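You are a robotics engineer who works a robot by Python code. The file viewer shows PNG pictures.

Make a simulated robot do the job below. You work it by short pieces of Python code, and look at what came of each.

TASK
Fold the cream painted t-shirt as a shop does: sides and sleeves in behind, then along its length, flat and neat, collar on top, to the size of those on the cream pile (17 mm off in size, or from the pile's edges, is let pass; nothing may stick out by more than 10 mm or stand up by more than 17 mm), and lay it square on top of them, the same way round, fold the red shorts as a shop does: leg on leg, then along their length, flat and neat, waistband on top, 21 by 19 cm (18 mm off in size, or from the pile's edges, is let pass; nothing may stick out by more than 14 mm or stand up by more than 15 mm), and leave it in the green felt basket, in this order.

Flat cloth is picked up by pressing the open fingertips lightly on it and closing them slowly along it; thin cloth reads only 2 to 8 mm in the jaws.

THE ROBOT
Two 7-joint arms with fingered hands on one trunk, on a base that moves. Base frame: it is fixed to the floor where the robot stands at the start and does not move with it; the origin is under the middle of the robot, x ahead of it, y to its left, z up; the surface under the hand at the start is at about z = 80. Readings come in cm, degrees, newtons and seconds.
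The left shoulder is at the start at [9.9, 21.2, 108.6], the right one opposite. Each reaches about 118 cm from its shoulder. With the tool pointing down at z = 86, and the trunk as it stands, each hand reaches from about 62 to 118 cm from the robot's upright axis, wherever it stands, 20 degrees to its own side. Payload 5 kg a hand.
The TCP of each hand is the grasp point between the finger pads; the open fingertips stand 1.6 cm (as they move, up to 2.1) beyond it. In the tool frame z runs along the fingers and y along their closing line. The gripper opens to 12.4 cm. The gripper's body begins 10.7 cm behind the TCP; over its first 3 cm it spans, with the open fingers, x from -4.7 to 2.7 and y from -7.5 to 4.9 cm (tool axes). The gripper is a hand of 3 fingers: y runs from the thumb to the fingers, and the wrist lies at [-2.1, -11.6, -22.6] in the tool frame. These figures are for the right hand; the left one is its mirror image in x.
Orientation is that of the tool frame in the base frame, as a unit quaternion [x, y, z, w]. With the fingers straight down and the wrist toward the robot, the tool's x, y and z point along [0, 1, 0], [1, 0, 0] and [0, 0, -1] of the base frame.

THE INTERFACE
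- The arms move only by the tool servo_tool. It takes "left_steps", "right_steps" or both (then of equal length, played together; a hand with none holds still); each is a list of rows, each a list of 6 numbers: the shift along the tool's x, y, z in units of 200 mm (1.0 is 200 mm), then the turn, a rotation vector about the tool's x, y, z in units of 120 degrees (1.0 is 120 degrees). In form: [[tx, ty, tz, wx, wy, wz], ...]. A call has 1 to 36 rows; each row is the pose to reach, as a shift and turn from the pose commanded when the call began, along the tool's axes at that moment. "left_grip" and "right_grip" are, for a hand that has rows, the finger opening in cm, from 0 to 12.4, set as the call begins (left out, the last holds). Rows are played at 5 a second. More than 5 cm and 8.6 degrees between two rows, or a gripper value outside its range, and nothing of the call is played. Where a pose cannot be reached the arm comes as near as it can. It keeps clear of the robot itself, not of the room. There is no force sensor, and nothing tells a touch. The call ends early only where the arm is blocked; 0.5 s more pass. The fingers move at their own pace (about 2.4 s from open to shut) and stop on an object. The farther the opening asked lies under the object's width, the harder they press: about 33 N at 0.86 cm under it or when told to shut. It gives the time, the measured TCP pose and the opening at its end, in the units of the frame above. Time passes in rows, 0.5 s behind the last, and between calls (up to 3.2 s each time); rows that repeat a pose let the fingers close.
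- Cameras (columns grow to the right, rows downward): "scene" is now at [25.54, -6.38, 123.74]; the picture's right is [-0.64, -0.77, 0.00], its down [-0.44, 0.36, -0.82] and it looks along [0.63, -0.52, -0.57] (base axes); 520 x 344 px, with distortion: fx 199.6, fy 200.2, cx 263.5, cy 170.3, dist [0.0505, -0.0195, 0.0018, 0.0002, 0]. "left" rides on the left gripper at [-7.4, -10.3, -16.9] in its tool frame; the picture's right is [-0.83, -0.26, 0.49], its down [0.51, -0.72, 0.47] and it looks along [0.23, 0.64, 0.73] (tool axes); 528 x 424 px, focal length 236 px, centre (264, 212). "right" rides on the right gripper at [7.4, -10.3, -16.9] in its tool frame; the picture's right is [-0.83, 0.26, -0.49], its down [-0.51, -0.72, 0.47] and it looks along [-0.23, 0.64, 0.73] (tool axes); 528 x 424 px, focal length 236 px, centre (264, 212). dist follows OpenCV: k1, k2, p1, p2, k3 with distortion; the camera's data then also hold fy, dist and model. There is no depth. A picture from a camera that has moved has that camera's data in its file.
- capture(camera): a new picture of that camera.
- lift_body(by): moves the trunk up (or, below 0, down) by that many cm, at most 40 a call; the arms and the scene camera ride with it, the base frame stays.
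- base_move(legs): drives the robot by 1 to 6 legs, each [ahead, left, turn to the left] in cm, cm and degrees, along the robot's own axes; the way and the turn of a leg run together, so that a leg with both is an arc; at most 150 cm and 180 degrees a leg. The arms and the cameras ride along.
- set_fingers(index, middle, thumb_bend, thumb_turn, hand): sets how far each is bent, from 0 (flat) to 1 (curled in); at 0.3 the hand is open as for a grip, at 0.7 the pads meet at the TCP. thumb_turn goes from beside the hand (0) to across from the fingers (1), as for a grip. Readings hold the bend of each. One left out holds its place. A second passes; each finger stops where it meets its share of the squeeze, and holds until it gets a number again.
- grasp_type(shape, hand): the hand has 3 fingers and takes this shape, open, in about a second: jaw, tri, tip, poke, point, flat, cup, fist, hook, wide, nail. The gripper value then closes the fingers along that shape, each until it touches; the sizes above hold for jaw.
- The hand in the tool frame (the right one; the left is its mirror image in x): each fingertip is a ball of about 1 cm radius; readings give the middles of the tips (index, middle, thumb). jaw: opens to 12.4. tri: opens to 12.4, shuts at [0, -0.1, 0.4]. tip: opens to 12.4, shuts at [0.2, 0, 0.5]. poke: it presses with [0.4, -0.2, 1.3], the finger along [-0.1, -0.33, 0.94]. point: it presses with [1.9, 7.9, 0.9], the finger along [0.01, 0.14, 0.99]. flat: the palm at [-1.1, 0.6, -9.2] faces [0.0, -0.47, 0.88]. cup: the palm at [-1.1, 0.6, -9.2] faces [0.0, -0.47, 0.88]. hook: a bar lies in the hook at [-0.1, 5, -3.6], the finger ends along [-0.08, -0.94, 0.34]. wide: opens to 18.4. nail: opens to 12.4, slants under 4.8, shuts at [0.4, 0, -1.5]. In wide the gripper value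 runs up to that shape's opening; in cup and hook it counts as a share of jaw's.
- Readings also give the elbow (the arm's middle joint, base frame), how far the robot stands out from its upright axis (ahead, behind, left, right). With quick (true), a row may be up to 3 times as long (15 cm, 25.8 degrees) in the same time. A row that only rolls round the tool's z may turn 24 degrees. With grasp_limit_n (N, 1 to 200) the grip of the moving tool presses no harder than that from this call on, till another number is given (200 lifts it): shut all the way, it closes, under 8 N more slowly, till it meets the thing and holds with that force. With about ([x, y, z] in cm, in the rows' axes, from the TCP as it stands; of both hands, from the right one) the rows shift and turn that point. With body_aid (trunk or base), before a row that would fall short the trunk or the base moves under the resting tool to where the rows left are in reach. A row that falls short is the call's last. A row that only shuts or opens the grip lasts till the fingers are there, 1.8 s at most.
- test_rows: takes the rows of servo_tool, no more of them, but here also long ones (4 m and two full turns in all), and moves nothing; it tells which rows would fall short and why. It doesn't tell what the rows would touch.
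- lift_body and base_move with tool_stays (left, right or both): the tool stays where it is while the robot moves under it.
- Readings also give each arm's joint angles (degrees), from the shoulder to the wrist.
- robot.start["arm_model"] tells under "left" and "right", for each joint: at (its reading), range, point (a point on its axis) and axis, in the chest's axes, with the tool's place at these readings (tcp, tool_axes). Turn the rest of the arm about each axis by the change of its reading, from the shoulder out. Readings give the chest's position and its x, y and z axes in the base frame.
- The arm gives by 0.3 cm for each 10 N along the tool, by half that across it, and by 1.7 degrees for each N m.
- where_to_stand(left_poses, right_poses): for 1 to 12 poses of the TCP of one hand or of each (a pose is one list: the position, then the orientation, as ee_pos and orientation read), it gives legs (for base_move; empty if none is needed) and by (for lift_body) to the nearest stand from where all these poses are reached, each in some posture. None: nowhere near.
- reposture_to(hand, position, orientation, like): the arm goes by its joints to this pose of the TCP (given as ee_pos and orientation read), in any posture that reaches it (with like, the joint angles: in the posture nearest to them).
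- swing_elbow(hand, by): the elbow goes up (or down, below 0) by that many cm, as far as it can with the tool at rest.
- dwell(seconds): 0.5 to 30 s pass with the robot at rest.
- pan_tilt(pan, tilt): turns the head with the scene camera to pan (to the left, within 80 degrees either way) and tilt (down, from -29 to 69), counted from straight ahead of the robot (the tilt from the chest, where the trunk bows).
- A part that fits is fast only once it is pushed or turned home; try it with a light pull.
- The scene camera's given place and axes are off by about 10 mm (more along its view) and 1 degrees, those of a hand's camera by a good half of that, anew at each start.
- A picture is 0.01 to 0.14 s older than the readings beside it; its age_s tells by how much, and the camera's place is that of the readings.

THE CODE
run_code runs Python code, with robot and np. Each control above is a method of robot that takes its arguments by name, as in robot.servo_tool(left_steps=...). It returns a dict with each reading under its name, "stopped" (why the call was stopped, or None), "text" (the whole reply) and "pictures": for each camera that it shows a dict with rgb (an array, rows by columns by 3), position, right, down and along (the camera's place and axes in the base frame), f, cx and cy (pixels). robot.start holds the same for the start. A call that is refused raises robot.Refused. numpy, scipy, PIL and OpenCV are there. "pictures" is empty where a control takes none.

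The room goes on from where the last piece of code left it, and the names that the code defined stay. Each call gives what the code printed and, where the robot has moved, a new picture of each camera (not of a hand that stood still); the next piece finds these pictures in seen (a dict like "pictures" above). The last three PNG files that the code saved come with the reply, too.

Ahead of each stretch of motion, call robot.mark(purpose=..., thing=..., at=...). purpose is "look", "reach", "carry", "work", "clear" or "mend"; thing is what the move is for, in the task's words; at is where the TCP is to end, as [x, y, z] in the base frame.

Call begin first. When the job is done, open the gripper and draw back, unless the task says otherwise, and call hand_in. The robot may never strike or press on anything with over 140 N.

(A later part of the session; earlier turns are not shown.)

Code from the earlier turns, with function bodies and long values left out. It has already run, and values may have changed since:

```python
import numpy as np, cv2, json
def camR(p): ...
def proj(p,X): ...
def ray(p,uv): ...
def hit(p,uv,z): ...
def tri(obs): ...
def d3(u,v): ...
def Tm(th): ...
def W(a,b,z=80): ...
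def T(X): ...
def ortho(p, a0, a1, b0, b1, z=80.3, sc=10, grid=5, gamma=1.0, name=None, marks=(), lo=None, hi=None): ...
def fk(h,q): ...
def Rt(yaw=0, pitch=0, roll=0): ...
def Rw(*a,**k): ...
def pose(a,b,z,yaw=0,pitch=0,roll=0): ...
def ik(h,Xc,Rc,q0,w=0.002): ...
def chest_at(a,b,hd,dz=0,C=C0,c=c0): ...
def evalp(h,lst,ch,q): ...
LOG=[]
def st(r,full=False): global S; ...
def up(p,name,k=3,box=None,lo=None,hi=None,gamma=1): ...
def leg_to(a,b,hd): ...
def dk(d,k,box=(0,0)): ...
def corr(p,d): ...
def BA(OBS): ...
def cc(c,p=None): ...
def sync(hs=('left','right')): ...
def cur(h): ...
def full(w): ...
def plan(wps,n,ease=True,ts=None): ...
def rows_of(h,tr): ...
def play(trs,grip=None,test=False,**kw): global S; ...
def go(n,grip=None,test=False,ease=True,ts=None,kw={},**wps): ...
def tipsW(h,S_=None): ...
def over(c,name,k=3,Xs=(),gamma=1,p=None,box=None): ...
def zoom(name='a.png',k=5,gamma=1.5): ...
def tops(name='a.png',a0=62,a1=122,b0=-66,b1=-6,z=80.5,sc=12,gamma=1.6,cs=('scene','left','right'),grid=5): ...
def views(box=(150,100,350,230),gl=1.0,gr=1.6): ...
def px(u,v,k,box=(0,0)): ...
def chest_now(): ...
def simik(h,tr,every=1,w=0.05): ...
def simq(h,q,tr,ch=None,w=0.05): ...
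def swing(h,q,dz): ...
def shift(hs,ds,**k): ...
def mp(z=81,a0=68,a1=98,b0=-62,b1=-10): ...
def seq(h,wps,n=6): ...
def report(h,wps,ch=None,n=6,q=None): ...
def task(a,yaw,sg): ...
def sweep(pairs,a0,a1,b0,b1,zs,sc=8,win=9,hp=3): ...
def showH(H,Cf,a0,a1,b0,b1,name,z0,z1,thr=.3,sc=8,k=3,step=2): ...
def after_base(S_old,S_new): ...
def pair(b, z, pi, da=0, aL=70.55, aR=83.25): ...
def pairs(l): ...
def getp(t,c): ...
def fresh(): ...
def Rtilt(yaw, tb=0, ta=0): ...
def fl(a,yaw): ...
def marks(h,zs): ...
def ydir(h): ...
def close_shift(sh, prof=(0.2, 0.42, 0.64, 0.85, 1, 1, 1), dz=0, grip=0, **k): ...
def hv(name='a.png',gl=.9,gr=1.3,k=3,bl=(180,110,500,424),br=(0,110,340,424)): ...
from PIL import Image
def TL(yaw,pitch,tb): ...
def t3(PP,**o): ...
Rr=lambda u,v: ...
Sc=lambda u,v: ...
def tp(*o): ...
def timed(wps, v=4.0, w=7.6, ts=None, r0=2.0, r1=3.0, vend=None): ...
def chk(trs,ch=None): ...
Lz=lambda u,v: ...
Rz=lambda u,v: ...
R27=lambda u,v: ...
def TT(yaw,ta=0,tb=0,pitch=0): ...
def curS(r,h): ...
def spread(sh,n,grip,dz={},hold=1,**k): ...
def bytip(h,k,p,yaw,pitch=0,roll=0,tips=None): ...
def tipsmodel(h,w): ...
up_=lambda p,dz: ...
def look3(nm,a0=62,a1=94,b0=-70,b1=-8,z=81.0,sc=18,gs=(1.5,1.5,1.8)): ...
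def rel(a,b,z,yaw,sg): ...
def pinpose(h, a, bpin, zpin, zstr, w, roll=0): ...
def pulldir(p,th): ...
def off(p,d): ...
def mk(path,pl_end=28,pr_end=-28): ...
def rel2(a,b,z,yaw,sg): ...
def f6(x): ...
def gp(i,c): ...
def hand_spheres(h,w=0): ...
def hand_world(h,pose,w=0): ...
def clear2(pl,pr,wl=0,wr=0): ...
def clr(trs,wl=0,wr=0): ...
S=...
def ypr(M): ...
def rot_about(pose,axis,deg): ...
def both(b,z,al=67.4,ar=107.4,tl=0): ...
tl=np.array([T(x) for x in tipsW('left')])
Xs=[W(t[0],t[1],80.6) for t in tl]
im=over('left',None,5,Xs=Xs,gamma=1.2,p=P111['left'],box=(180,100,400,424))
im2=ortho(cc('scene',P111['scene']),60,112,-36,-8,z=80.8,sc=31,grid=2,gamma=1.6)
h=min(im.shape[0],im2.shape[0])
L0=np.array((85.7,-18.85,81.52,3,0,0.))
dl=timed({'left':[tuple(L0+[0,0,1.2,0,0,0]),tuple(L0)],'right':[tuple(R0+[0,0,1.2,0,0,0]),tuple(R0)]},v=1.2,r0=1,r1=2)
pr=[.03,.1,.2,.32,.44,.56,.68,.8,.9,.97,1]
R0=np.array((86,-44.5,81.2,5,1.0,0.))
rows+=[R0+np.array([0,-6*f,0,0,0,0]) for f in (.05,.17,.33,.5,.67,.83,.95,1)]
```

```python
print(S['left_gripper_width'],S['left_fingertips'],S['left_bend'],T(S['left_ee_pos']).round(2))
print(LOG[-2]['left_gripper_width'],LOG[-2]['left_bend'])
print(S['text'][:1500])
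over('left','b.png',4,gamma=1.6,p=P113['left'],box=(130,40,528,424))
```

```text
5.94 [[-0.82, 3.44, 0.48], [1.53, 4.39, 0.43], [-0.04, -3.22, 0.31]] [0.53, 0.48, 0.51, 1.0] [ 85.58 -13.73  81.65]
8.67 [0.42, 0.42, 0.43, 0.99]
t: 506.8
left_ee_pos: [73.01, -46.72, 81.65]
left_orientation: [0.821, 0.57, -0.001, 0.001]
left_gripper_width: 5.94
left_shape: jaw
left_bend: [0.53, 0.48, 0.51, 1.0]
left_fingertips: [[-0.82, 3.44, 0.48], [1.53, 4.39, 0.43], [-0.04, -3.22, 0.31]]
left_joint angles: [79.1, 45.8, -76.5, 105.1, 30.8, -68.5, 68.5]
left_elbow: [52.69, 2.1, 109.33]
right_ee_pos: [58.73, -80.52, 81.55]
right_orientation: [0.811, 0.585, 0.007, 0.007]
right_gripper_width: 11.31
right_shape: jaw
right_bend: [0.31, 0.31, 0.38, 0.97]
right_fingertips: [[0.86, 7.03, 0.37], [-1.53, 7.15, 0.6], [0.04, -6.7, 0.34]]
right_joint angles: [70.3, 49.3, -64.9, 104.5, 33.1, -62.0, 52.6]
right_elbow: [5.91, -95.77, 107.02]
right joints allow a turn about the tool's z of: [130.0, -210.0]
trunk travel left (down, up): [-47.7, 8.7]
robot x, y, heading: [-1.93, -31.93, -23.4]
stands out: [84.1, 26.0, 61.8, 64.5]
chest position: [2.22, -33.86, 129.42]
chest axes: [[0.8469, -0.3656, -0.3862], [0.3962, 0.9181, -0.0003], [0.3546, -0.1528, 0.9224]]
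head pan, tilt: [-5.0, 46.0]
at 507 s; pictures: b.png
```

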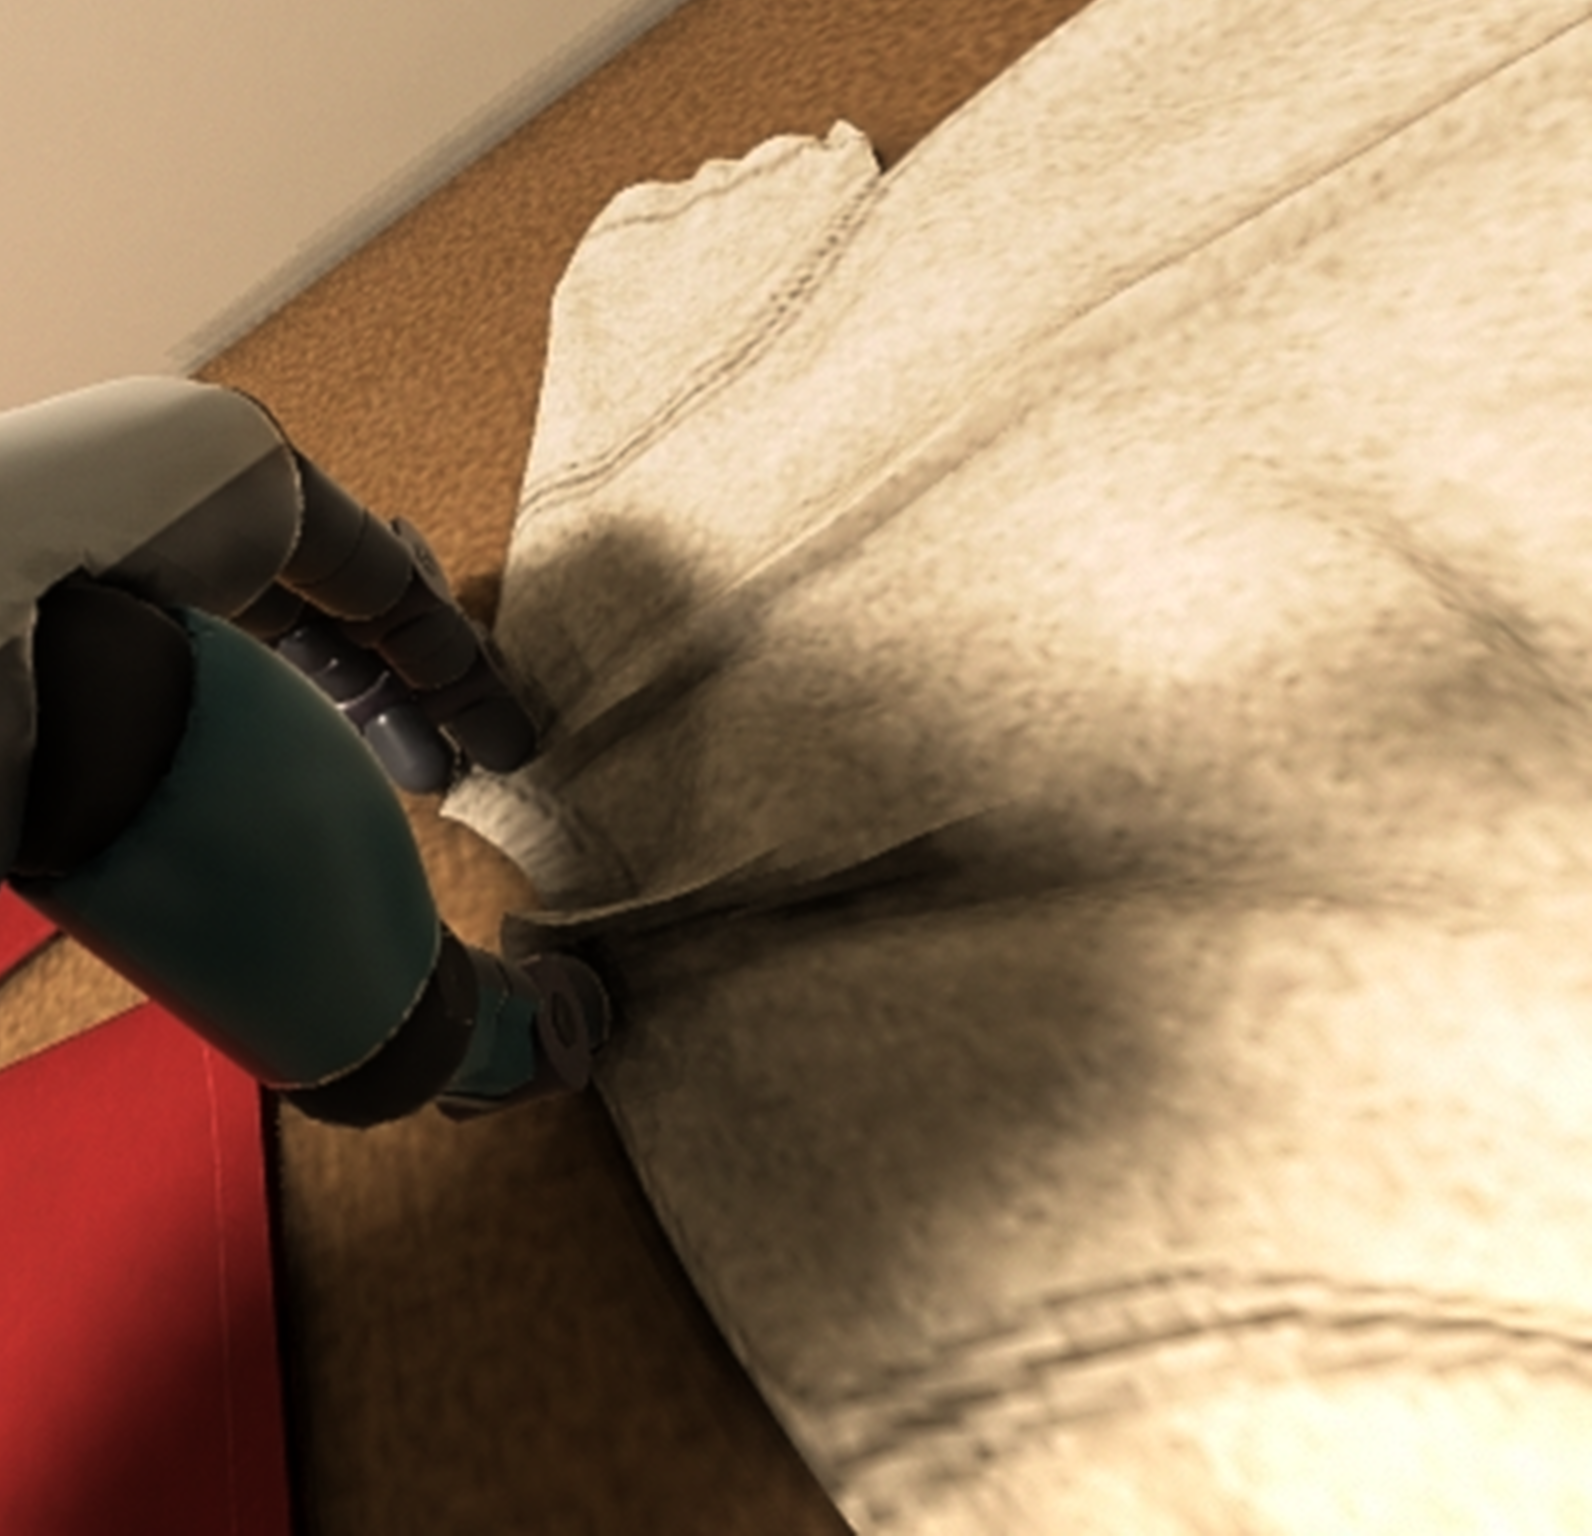

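```python
Lc=cur('left'); Rc=cur('right')
rl=[Lc]*4+[Lc+[0,0,.7,0,0,0],Lc+[0,0,2,0,0,0]]
rr=[Rc+[0,.3,.3,0,0,0],Rc+[0,.3,1,0,0,0],Rc+[0,.3,2,0,0,0],Rc+[0.3,.3,3,0,0,0],Rc+[1,.2,4,0,0,0],Rc+[2,0,4.7,0,0,0]]
play({'left':rl,'right':rr},grip={'left':9.1,'right':None})
robot.mark(purpose='reach',thing='cream t-shirt: far cuff and far hem corner',at=[float(x) for x in W(107,-26,81.6)])
trs=timed({'left':[(91,-16,87.5,-4,0,0),(104,-23.5,88,-24,0,0)],'right':[(93,-51,87.5,3,0,0),(99.5,-51.5,87.5,0,0,0)]},v=3.6,r0=1)
chk(trs); r=play(trs,test=True)
if 'every row is in reach' in r['text']:
    play(trs,grip=3.6)
    look3('P114',60,116,-60,-6,z=80.5,sc=12)
```

```text
t 510.7 stopped None wall 31s ["left joints allow a turn about the tool's z of", "right joints allow a turn about the tool's z of"]
  left [ 85.61 -13.8   83.57] err [-0.09  0.05  0.05] rot [-0.  -0.2 -0. ] w 9.25 tipz [83.14 83.08 83.14] tips [[-0.7, 5.51, 0.43], [1.56, 5.47, 0.49], [0.03, -5.59, 0.43]] elb [ 48.  23. 110.] q [ 80.  46. -76. 106.  32. -70.  68.]
  right [ 88.05 -50.58  85.89] err [ 0.05 -0.08 -0.01] rot [-0.1  0.1 -0.1] w 12.24 tipz [85.65 85.48 85.43] tips [[0.86, 7.03, 0.37], [-1.5, 7.06, 0.54], [0.02, -7.02, 0.33]] elb [ 45. -85. 109.] q [ 74.  49. -64. 104.  37. -65.  50.]
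left 9 rows; maxstep 7.0 |q6|min 53.0 err 0.1 marg 39.0 end [ 91.  27. -75.  71.  58. -53.  22.] elb [ 59.  10. 113.]
right 9 rows; maxstep 3.0 |q6|min 65.0 err 0.0 marg 41.0 end [ 81.  40. -64.  85.  41. -65.  45.] elb [ 52. -79. 110.]
every row is in reach
left fingertips at the last pose, as now bent (base frame): [[89.0, -67.6, 87.6], [90.8, -66.0, 87.6], [82.1, -58.9, 87.7]]
right fingertips at the last pose, as now bent (base frame): [[77.4, -89.0, 87.2], [76.5, -91.2, 87.1], [64.2, -84.2, 87.3]]
t 513.2 stopped None wall 4s ["left joints allow a turn about the tool's z of", "right joints allow a turn about the tool's z of"]
  left [103.88 -23.19  88.08] err [-0.12  0.31  0.08] rot [ 0.1 -0.1  0. ] w 3.76 tipz [87.63 87.53 87.81] tips [[-0.78, 2.79, 0.44], [1.6, 2.82, 0.54], [0.0, -2.77, 0.28]] elb [ 59.  10. 114.] q [ 92.  27. -76.  70.  58. -53.  22.]
  right [ 99.59 -51.58  87.55] err [ 0.09 -0.08  0.05] rot [-0.1  0.1 -0.1] w 3.5 tipz [87.02 87.02 87.3 ] tips [[0.95, 2.68, 0.53], [-1.68, 2.72, 0.53], [0.02, -2.82, 0.25]] elb [ 52. -79. 110.] q [ 81.  39. -63.  85.  41. -64.  44.]
at 513 s; pictures: scene, right, left
```

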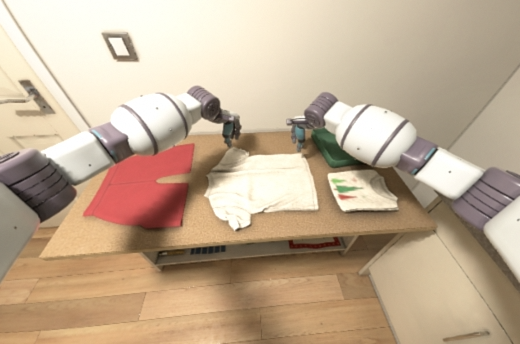

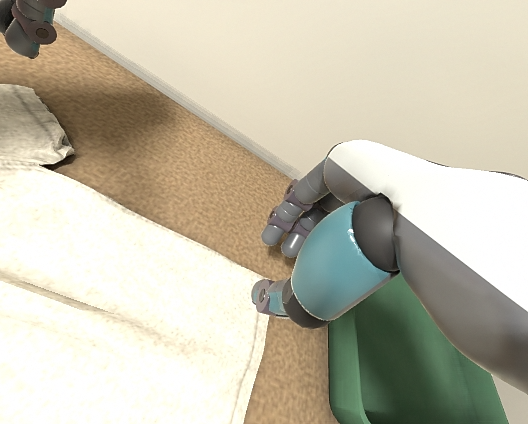

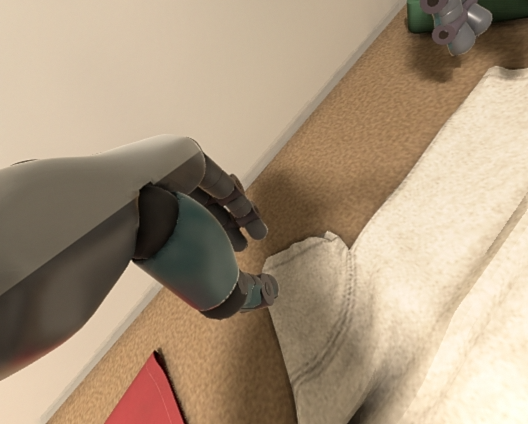

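```python
ims=[ortho(cc('scene',P114['scene']),60,114,-60,-6,z=80.6,sc=18,grid=2,gamma=2.2)]
a=ortho(cc('left',P114['left']),87,114,-60,-6,z=80.6,sc=18,grid=2,gamma=1.6); b=ortho(cc('right',P114['right']),87,114,-60,-6,z=80.6,sc=18,grid=2,gamma=3)
Image.fromarray(np.hstack([ims[0],np.vstack([a,b])])).save('b.png')
```

```text
at 513 s; pictures: b.png
```

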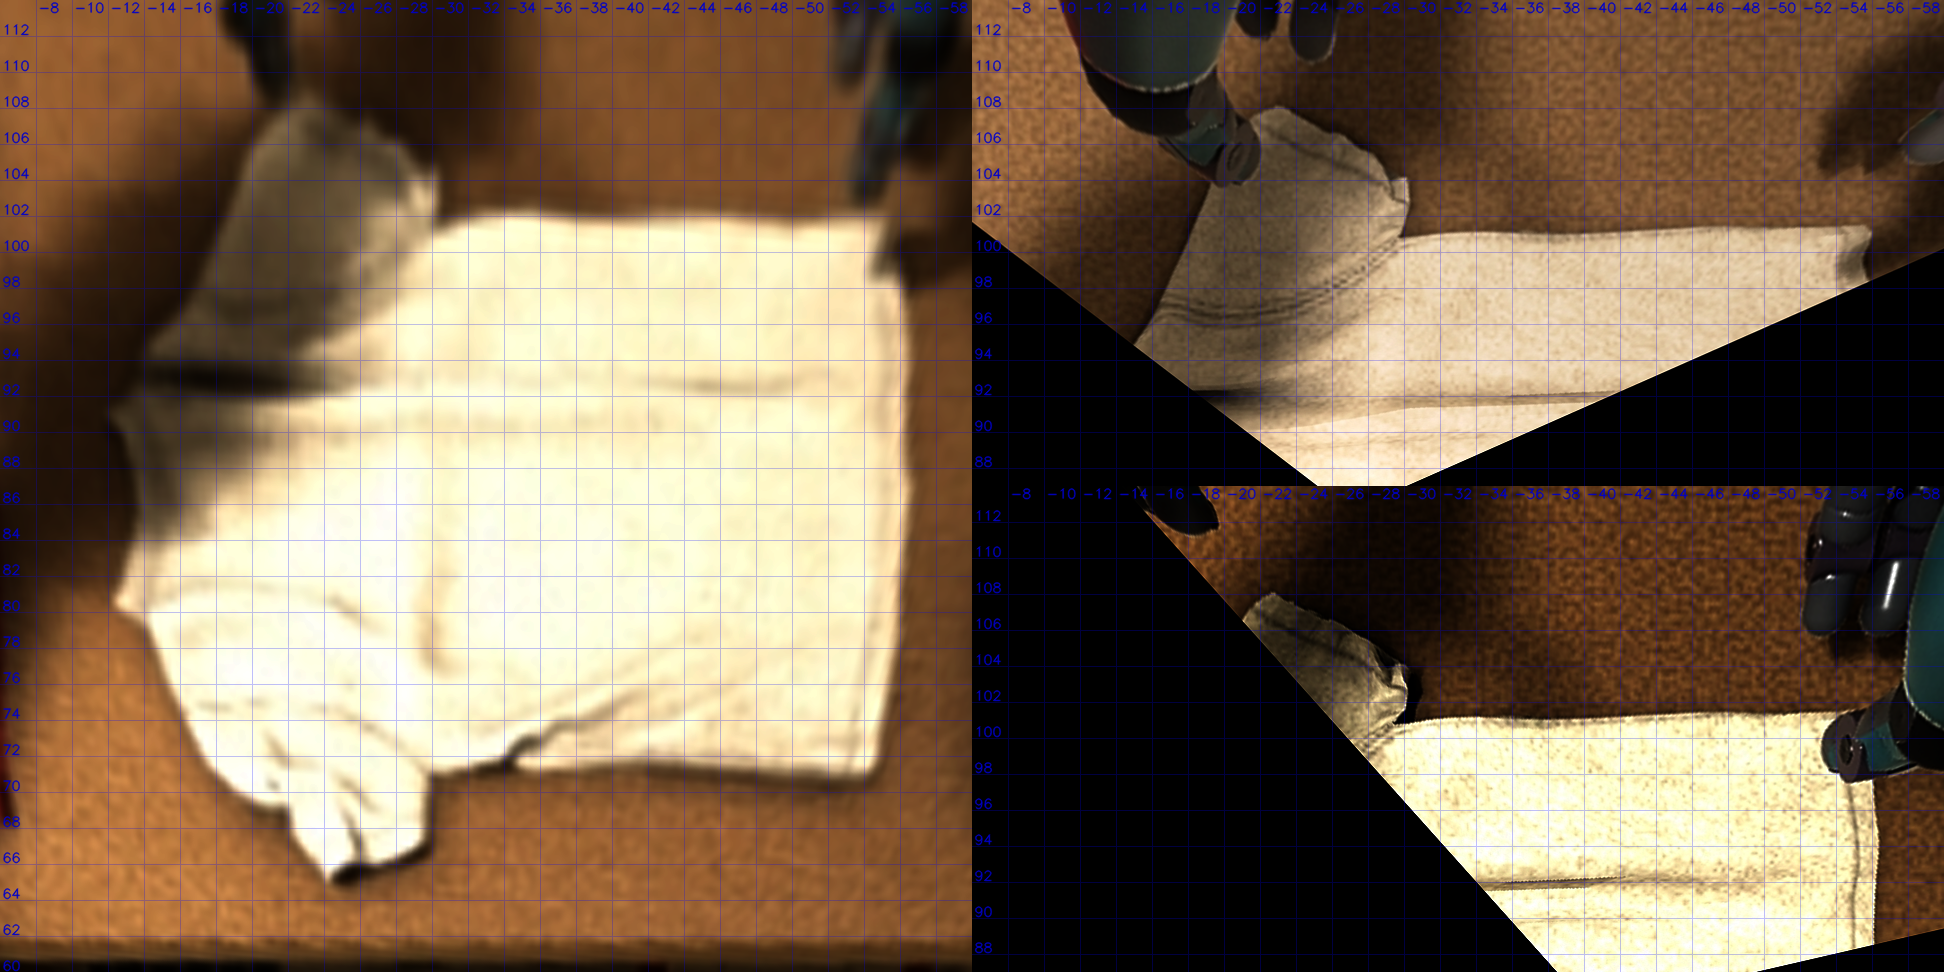

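```python
L0=(106.3,-25.4,81.4,-30,2,0); R0=(101.0,-53.0,81.35,0,2,0)
trs=timed({'left':[(106.1,-25.2,84.5,-29,2,0),L0],'right':[(100.9,-52.9,84.5,0,2,0),R0]},v=2.2,vend=0.7,r0=1.5)
chk(trs); play(trs)
look3('P115',92,114,-60,-14,z=80.6,sc=18)
```

```text
left 8 rows; maxstep 4.0 |q6|min 44.0 err 0.1 marg 45.0 end [ 89.  22. -76.  59.  63. -44.   9.] elb [ 59.   6. 111.]
right 8 rows; maxstep 2.0 |q6|min 57.0 err 0.0 marg 51.0 end [ 78.  38. -64.  79.  37. -57.  44.] elb [ 51. -78. 107.]
t 515.2 stopped None wall 8s ["left joints allow a turn about the tool's z of", "right joints allow a turn about the tool's z of"]
  left [106.15 -25.51  81.88] err [-0.15 -0.11  0.48] rot [-0.1 -0.1 -0.2] w 3.58 tipz [81.55 81.44 81.39] tips [[-0.78, 2.79, 0.44], [1.6, 2.82, 0.54], [0.05, -2.76, 0.39]] elb [ 59.   5. 111.] q [ 88.  22. -75.  60.  62. -44.   9.]
  right [101.   -53.07  81.77] err [-0.   -0.07  0.42] rot [ 0.4 -0.1 -0.2] w 3.68 tipz [81.31 81.42 81.4 ] tips [[0.95, 2.68, 0.53], [-1.63, 2.77, 0.43], [-0.06, -2.88, 0.29]] elb [ 51. -78. 108.] q [ 78.  38. -64.  79.  38. -57.  43.]
at 515 s; pictures: scene, right, left, a.png
```

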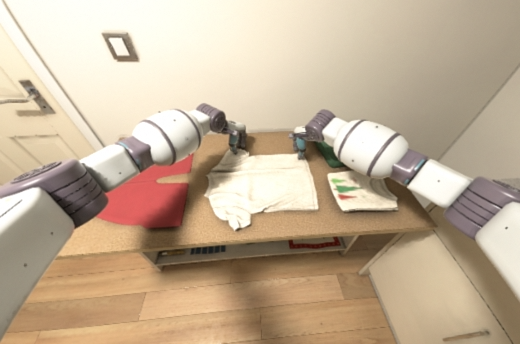

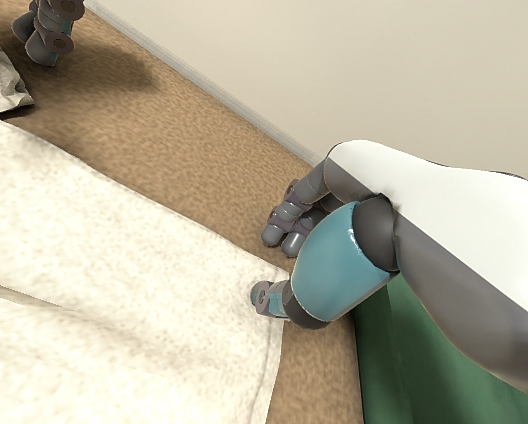

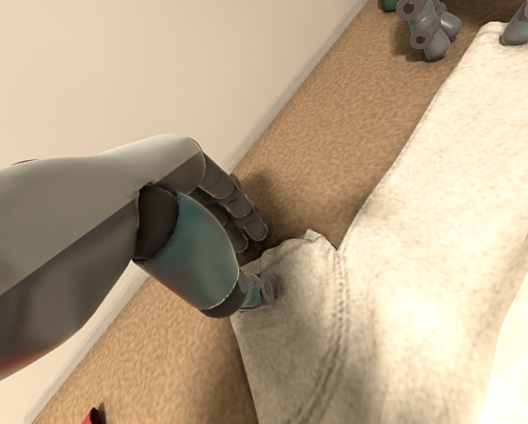

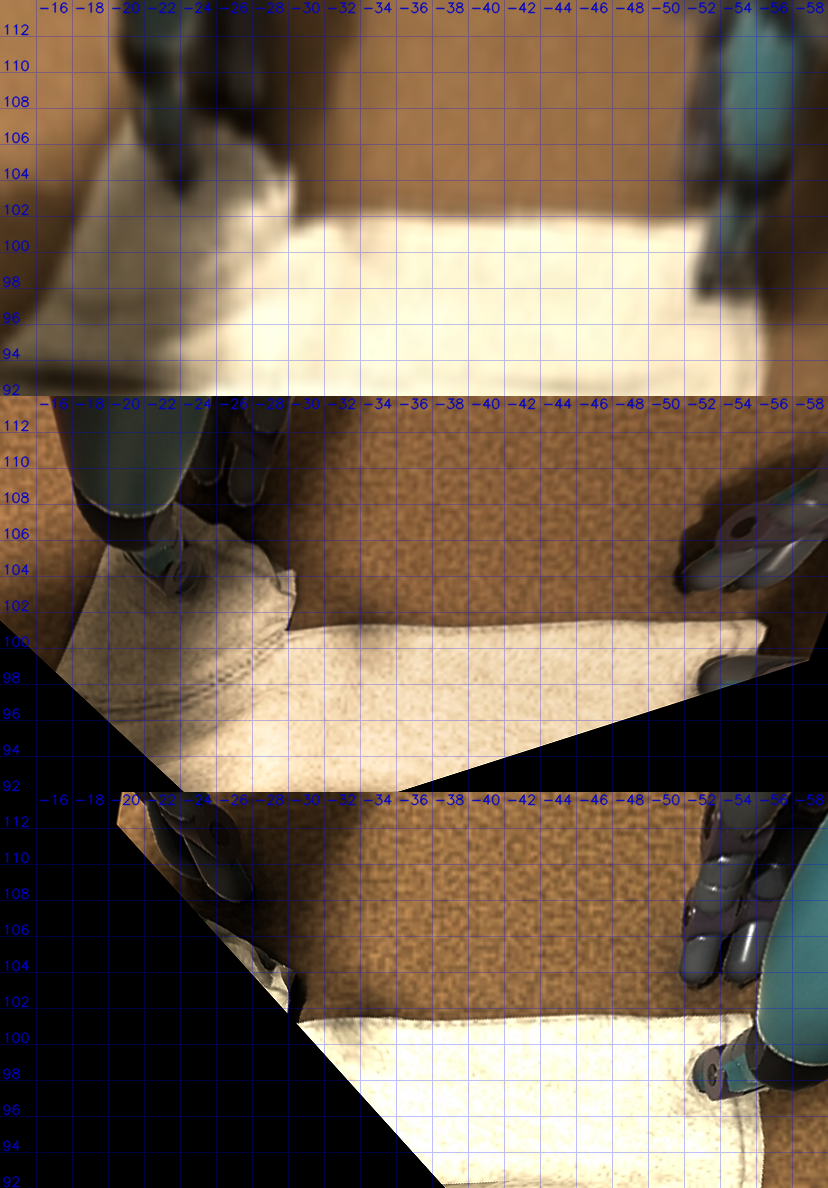

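```python
rows={}
for h in ('left','right'):
    c0=cur(h); y=ydir(h)*np.array([1,1,0])
    rows[h]=[c0+np.r_[y*(-1.0*f)+np.array([0,0,.15*f]),0,-3*min(1,2*f),0] for f in (.2,.42,.64,.85,1,1,1)]
play(rows,grip=0)
cl,cr=cur('left'),cur('right')
trs=timed({'left':[tuple(cl+[1.2,0,1.0,0,0,0]),tuple(cl+[3.6,0.3,2.0,4,2,0])],'right':[tuple(cr+[.4,0,1.0,0,0,0]),tuple(cr+[1.6,0,2.0,0,2,0])]},v=1.2)
play(trs)
look3('P116',60,114,-60,-6,z=80.6,sc=12)
```

```text
t 517.2 stopped None wall 16s ["left joints allow a turn about the tool's z of", "right joints allow a turn about the tool's z of"]
  left [105.24 -24.87  81.78] err [-0.19  0.03  0.23] rot [0.1 0.1 0.1] w 0.0 tipz [81.12 81.35 81.34] tips [[-0.8, 0.93, 0.64], [1.53, 0.41, 0.43], [-0.04, -1.04, 0.46]] elb [ 60.   6. 111.] q [ 90.  22. -77.  60.  64. -47.   9.]
  right [ 99.97 -53.02  81.75] err [-0.03 -0.02  0.25] rot [ 0.   0.1 -0.2] w 0.0 tipz [81.26 81.15 81.24] tips [[0.93, 0.34, 0.49], [-1.64, 0.36, 0.59], [-0.07, -1.44, 0.54]] elb [ 51. -78. 108.] q [ 78.  38. -64.  79.  40. -59.  42.]
t 519.2 stopped None wall 31s ["left joints allow a turn about the tool's z of", "right joints allow a turn about the tool's z of"]
  left [108.99 -24.83  83.51] err [-0.04 -0.23 -0.04] rot [-0.3  0.1  0.1] w 0.0 tipz [83.02 82.84 83.44] tips [[-1.1, 0.29, 0.49], [1.72, 0.65, 0.69], [0.43, 0.18, 0.08]] elb [ 61.   4. 112.] q [ 91.  19. -75.  54.  63. -46.  10.]
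  right [101.68 -53.03  83.6 ] err [ 0.08 -0.03  0.1 ] rot [-0.  -0.1 -0.1] w 0.0 tipz [83.17 83.13 83.2 ] tips [[0.76, -0.09, 0.43], [-1.66, 0.28, 0.48], [-0.25, -0.93, 0.38]] elb [ 52. -78. 108.] q [ 80.  38. -64.  78.  40. -59.  42.]
at 519 s; pictures: scene, right, left, a.png
```

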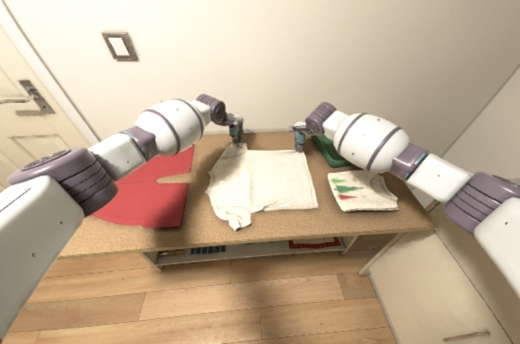

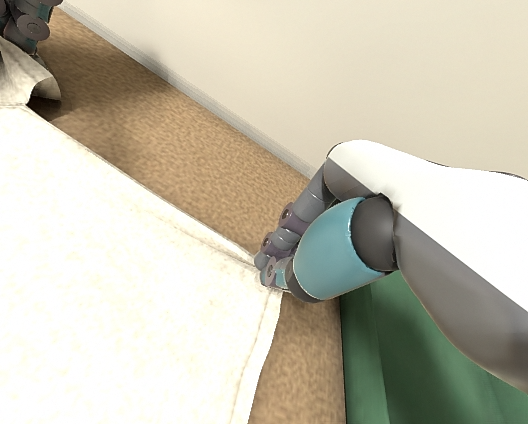

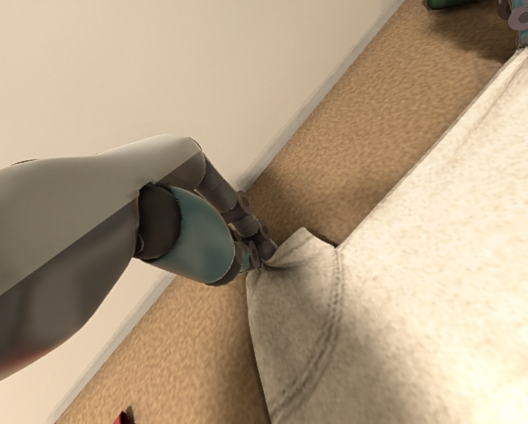

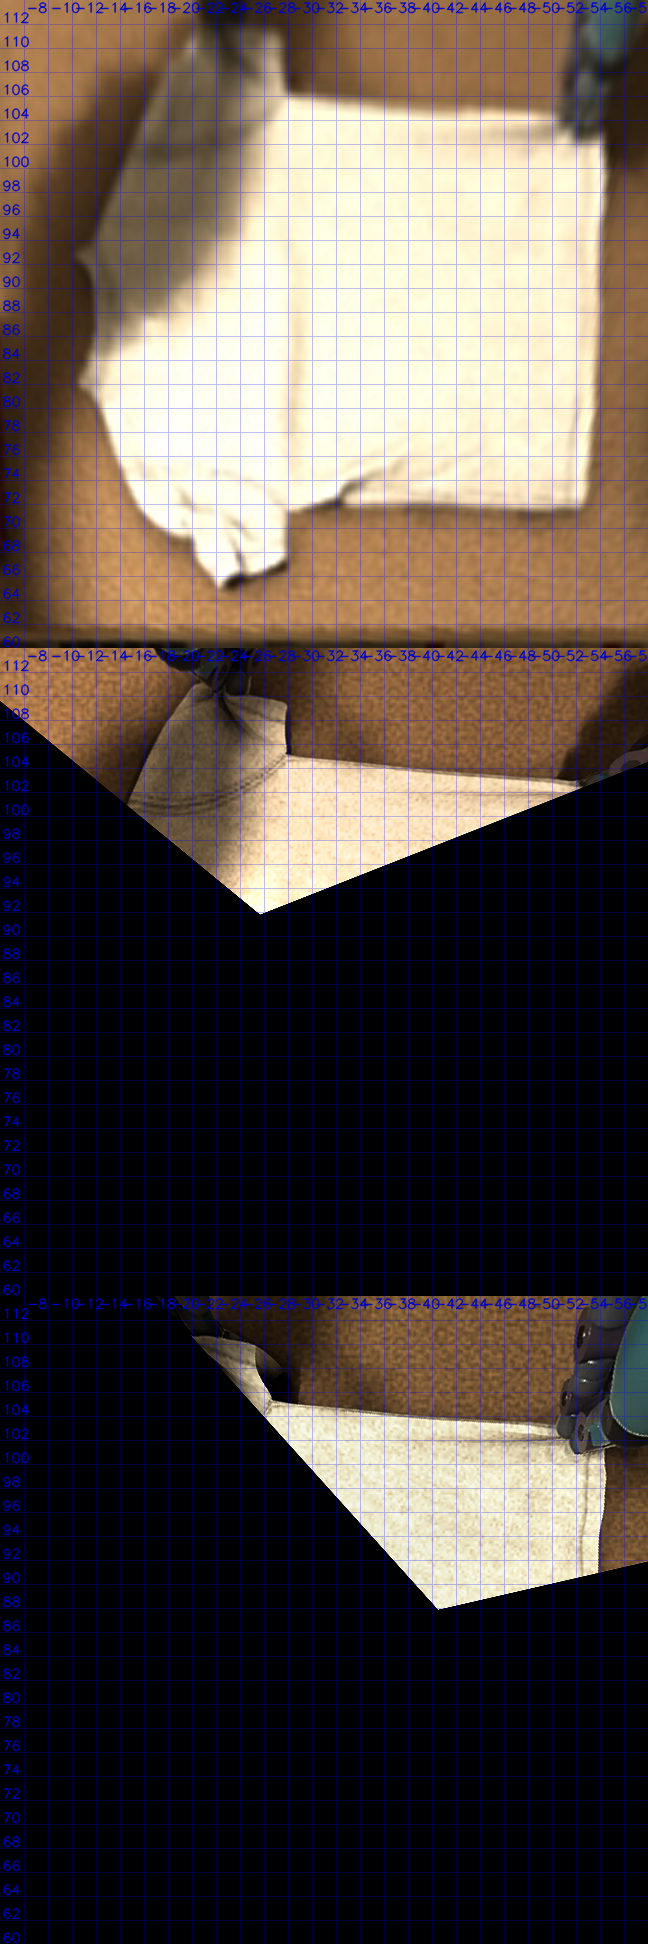

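```python
robot.mark(purpose='work',thing='cream t-shirt: fold far side and sleeve in',at=[float(x) for x in W(84.0,-25,83.3)])
trs=timed({'left':[(105,-24.8,88.2,-19,8,0),(96.5,-24.8,91.2,-8,19,0),(88.7,-24.8,88.2,3,31,0),(84.2,-24.8,83.5,8,38,0)],
           'right':[(100.2,-53.2,85.0,0,10,0),(96.4,-53.3,86.2,0,20,0),(93.0,-53.4,85.0,0,31,0),(91.0,-53.4,83.2,0,38,0)]},v=2.0,w=5,vend=0.8,ts=[.2,.48,.77,1])
chk(trs); r=play(trs,test=True)
if 'every row is in reach' in r['text']:
    play(trs); look3('P117',66,104,-60,-6,z=81,sc=16)
```

```text
left 19 rows; maxstep 8.0 |q6|min 46.0 err 0.2 marg 33.0 end [ 61.  34. -74. 111. -29. -79.  87.] elb [44. 15. 97.]
right 19 rows; maxstep 5.0 |q6|min 46.0 err 0.1 marg 38.0 end [ 50.  48. -53. 105. -23. -46.  81.] elb [ 35. -85.  99.]
every row is in reach
left fingertips at the last pose, as now bent (base frame): [[67.4, -57.5, 83.4], [68.5, -54.9, 83.4], [67.5, -55.9, 83.6]]
right fingertips at the last pose, as now bent (base frame): [[62.6, -84.7, 83.0], [61.9, -87.1, 83.1], [61.6, -85.4, 82.5]]
t 523.6 stopped None wall 73s ["left joints allow a turn about the tool's z of", "right joints allow a turn about the tool's z of"]
  left [ 84.12 -24.85  83.62] err [-0.08 -0.05  0.12] rot [-0.2 -0.   0.1] w 0.0 tipz [83.41 83.48 83.67] tips [[-1.1, 0.29, 0.49], [1.72, 0.65, 0.69], [0.43, 0.18, 0.08]] elb [45. 15. 98.] q [ 64.  34. -77. 111. -28. -80.  89.]
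  right [ 91.04 -53.45  83.26] err [ 0.04 -0.05  0.06] rot [-0.1 -0.3 -0. ] w 0.0 tipz [82.86 83.06 82.39] tips [[0.76, -0.09, 0.43], [-1.66, 0.28, 0.48], [-0.25, -0.93, 0.38]] elb [ 35. -85. 100.] q [ 51.  49. -54. 106. -23. -47.  82.]
at 524 s; pictures: scene, right, left, a.png
```

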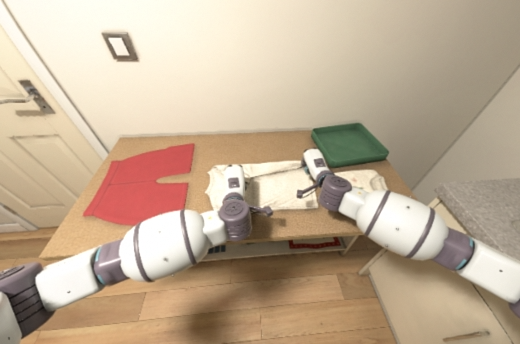

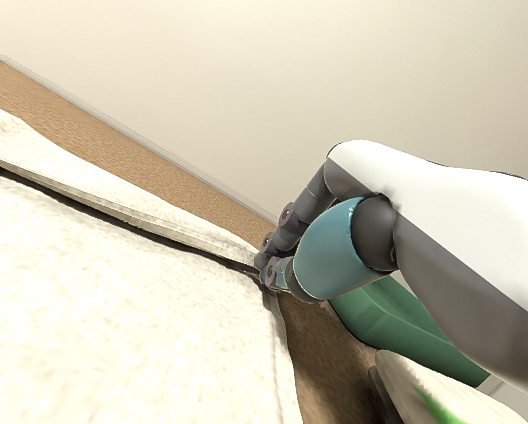

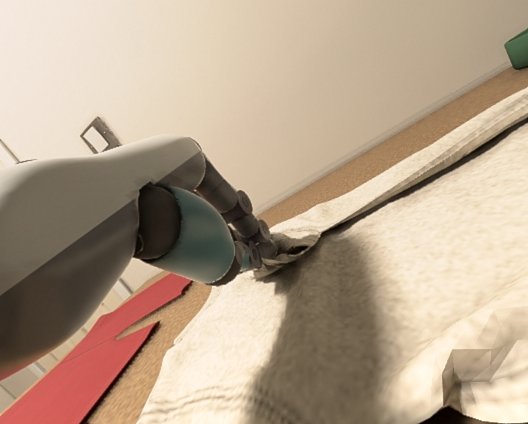

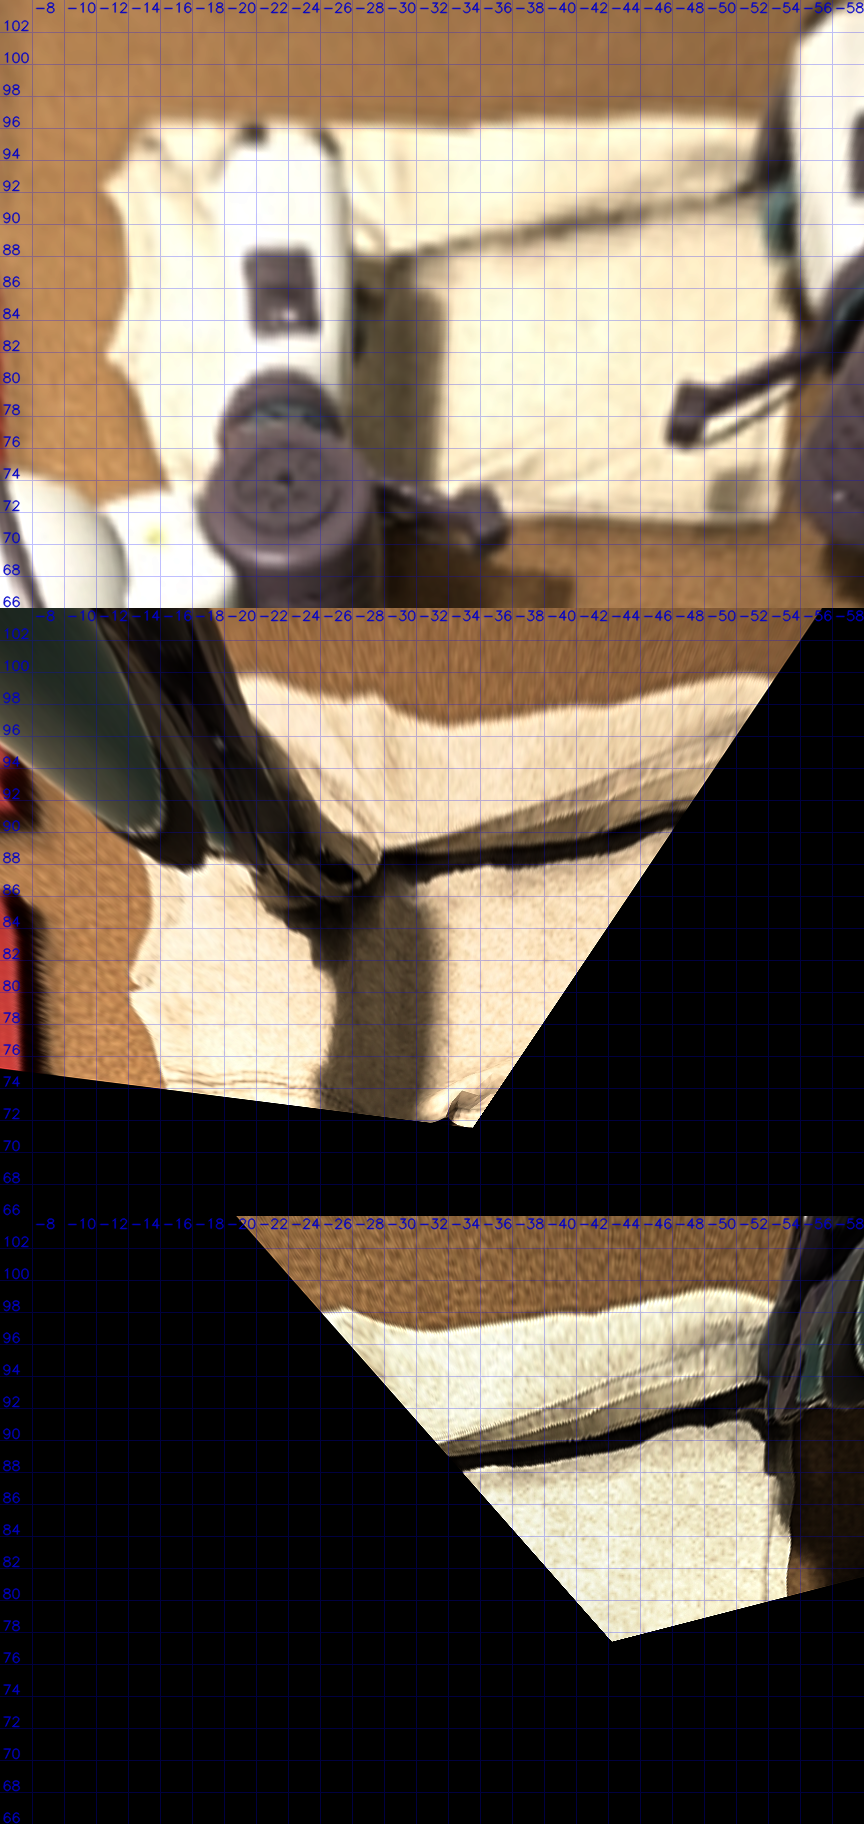

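```python
cl,cr=cur('left'),cur('right')
play({'left':[cl+[-.1,0,-.3,0,1,0],cl+[-.1,0,-.6,0,2,0]],'right':[cr+[-.4,0,-.25,0,1,0],cr+[-.7,0,-.45,0,2,0]]})
robot.mark(purpose='clear',thing='cream t-shirt: far side',at=[float(x) for x in W(78,-24.5,90)])
prof=[(.2,.3,0),(.5,.5,0),(.9,.65,-1),(1.8,.75,-4),(2.8,.85,-8),(3.8,1.2,-12),(4.8,1.9,-17),(5.5,3.2,-22),(5.9,5,-27),(6.1,6.6,-31),(6.2,7.4,-33)]
cl,cr=cur('left'),cur('right')
rows={'left':[cl+[-d,0,dz,0,dp,0] for d,dz,dp in prof],'right':[cr+[-d,0,dz,0,dp,0] for d,dz,dp in prof]}
chk(rows); play(rows,grip=2.8)
look3('P118',60,104,-60,-6,z=81,sc=14)
```

```text
t 527.9 stopped None wall 63s ["left joints allow a turn about the tool's z of", "right joints allow a turn about the tool's z of"]
  left [ 84.   -24.87  82.99] err [-0.1  -0.07  0.09] rot [-0.1 -0.4 -0.1] w 0.0 tipz [82.81 82.87 83.04] tips [[-1.1, 0.29, 0.49], [1.72, 0.65, 0.69], [0.43, 0.18, 0.08]] elb [44. 15. 97.] q [ 63.  34. -78. 110. -31. -80.  91.]
  right [ 90.47 -53.25  82.88] err [0.17 0.15 0.13] rot [ 0.1 -0.1  0.2] w 0.0 tipz [82.49 82.69 81.99] tips [[0.76, -0.09, 0.43], [-1.66, 0.28, 0.48], [-0.25, -0.93, 0.38]] elb [ 34. -85.  99.] q [ 49.  48. -53. 106. -28. -46.  85.]
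left 11 rows; maxstep 8.0 |q6|min 80.0 err 0.1 marg 20.0 end [ 70.  35. -65. 121.  15. -95.  74.] elb [ 48.  16. 102.]
right 11 rows; maxstep 9.0 |q6|min 46.0 err 0.1 marg 28.0 end [ 68.  55. -57. 115.  29. -69.  58.] elb [ 40. -88. 109.]
t 531.3 stopped None wall 41s ["left joints allow a turn about the tool's z of", "right joints allow a turn about the tool's z of"]
  left [ 77.67 -24.9   90.52] err [-0.23 -0.1   0.22] rot [ 0.3 -0.2  0. ] w 3.01 tipz [90.28 90.29 89.92] tips [[-0.83, 2.36, 0.52], [1.65, 2.41, 0.51], [0.01, -2.62, 0.29]] elb [ 48.  16. 102.] q [ 70.  35. -65. 121.  16. -95.  74.]
  right [ 84.02 -53.49  90.24] err [-0.08 -0.09  0.09] rot [ 0.  -0.2  0. ] w 2.66 tipz [89.98 90.04 89.51] tips [[0.8, 2.36, 0.55], [-1.53, 2.42, 0.5], [-0.02, -2.52, 0.43]] elb [ 40. -89. 109.] q [ 68.  55. -58. 116.  29. -69.  58.]
at 531 s; pictures: scene, right, left, a.png
```

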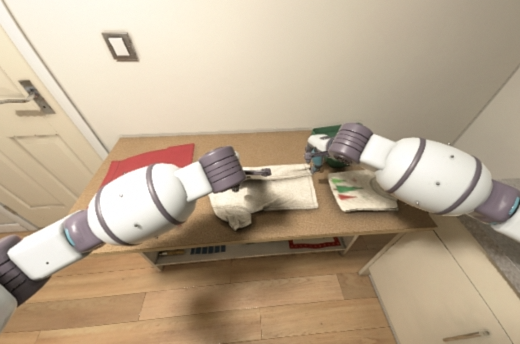

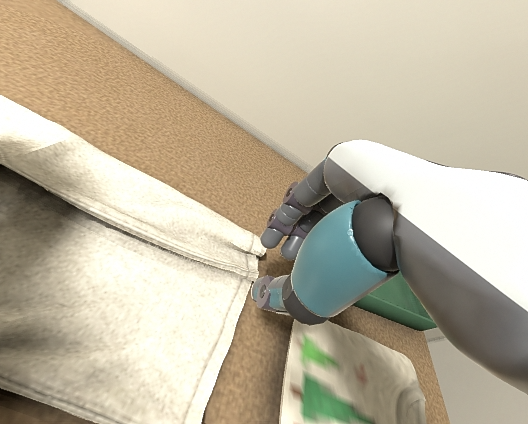

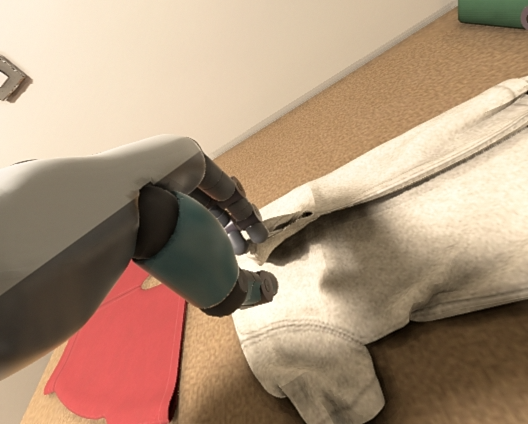

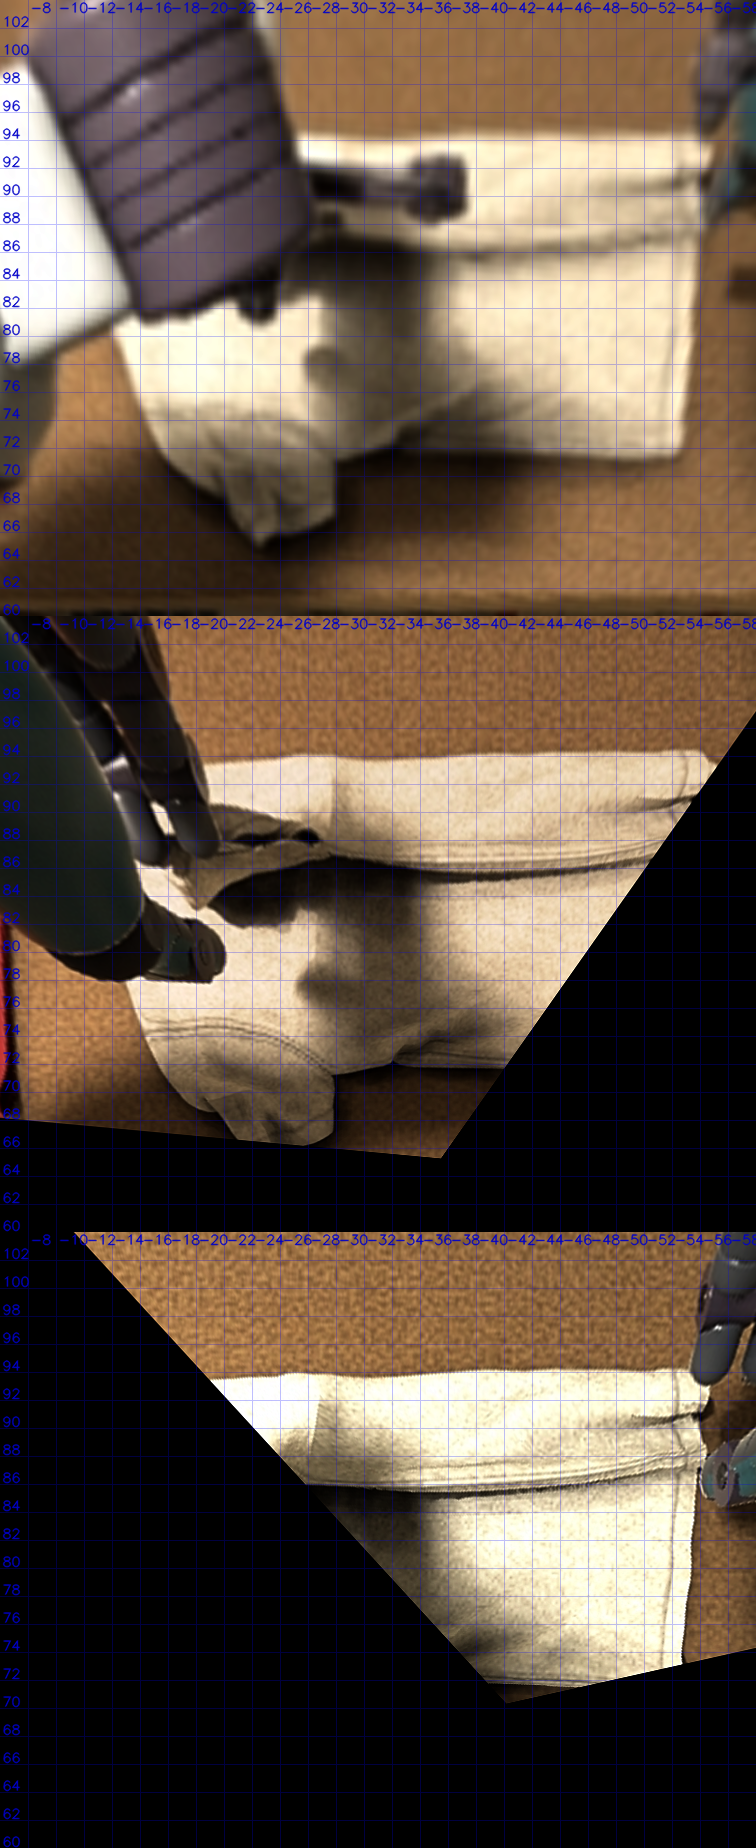

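```python
over('left','b.png',5,gamma=1.3,p=P118['left'],box=(190,60,528,424))
over('right','c.png',4,gamma=2.2,p=P118['right'],box=(0,80,340,424))
```

```text
at 531 s; pictures: b.png, c.png
```

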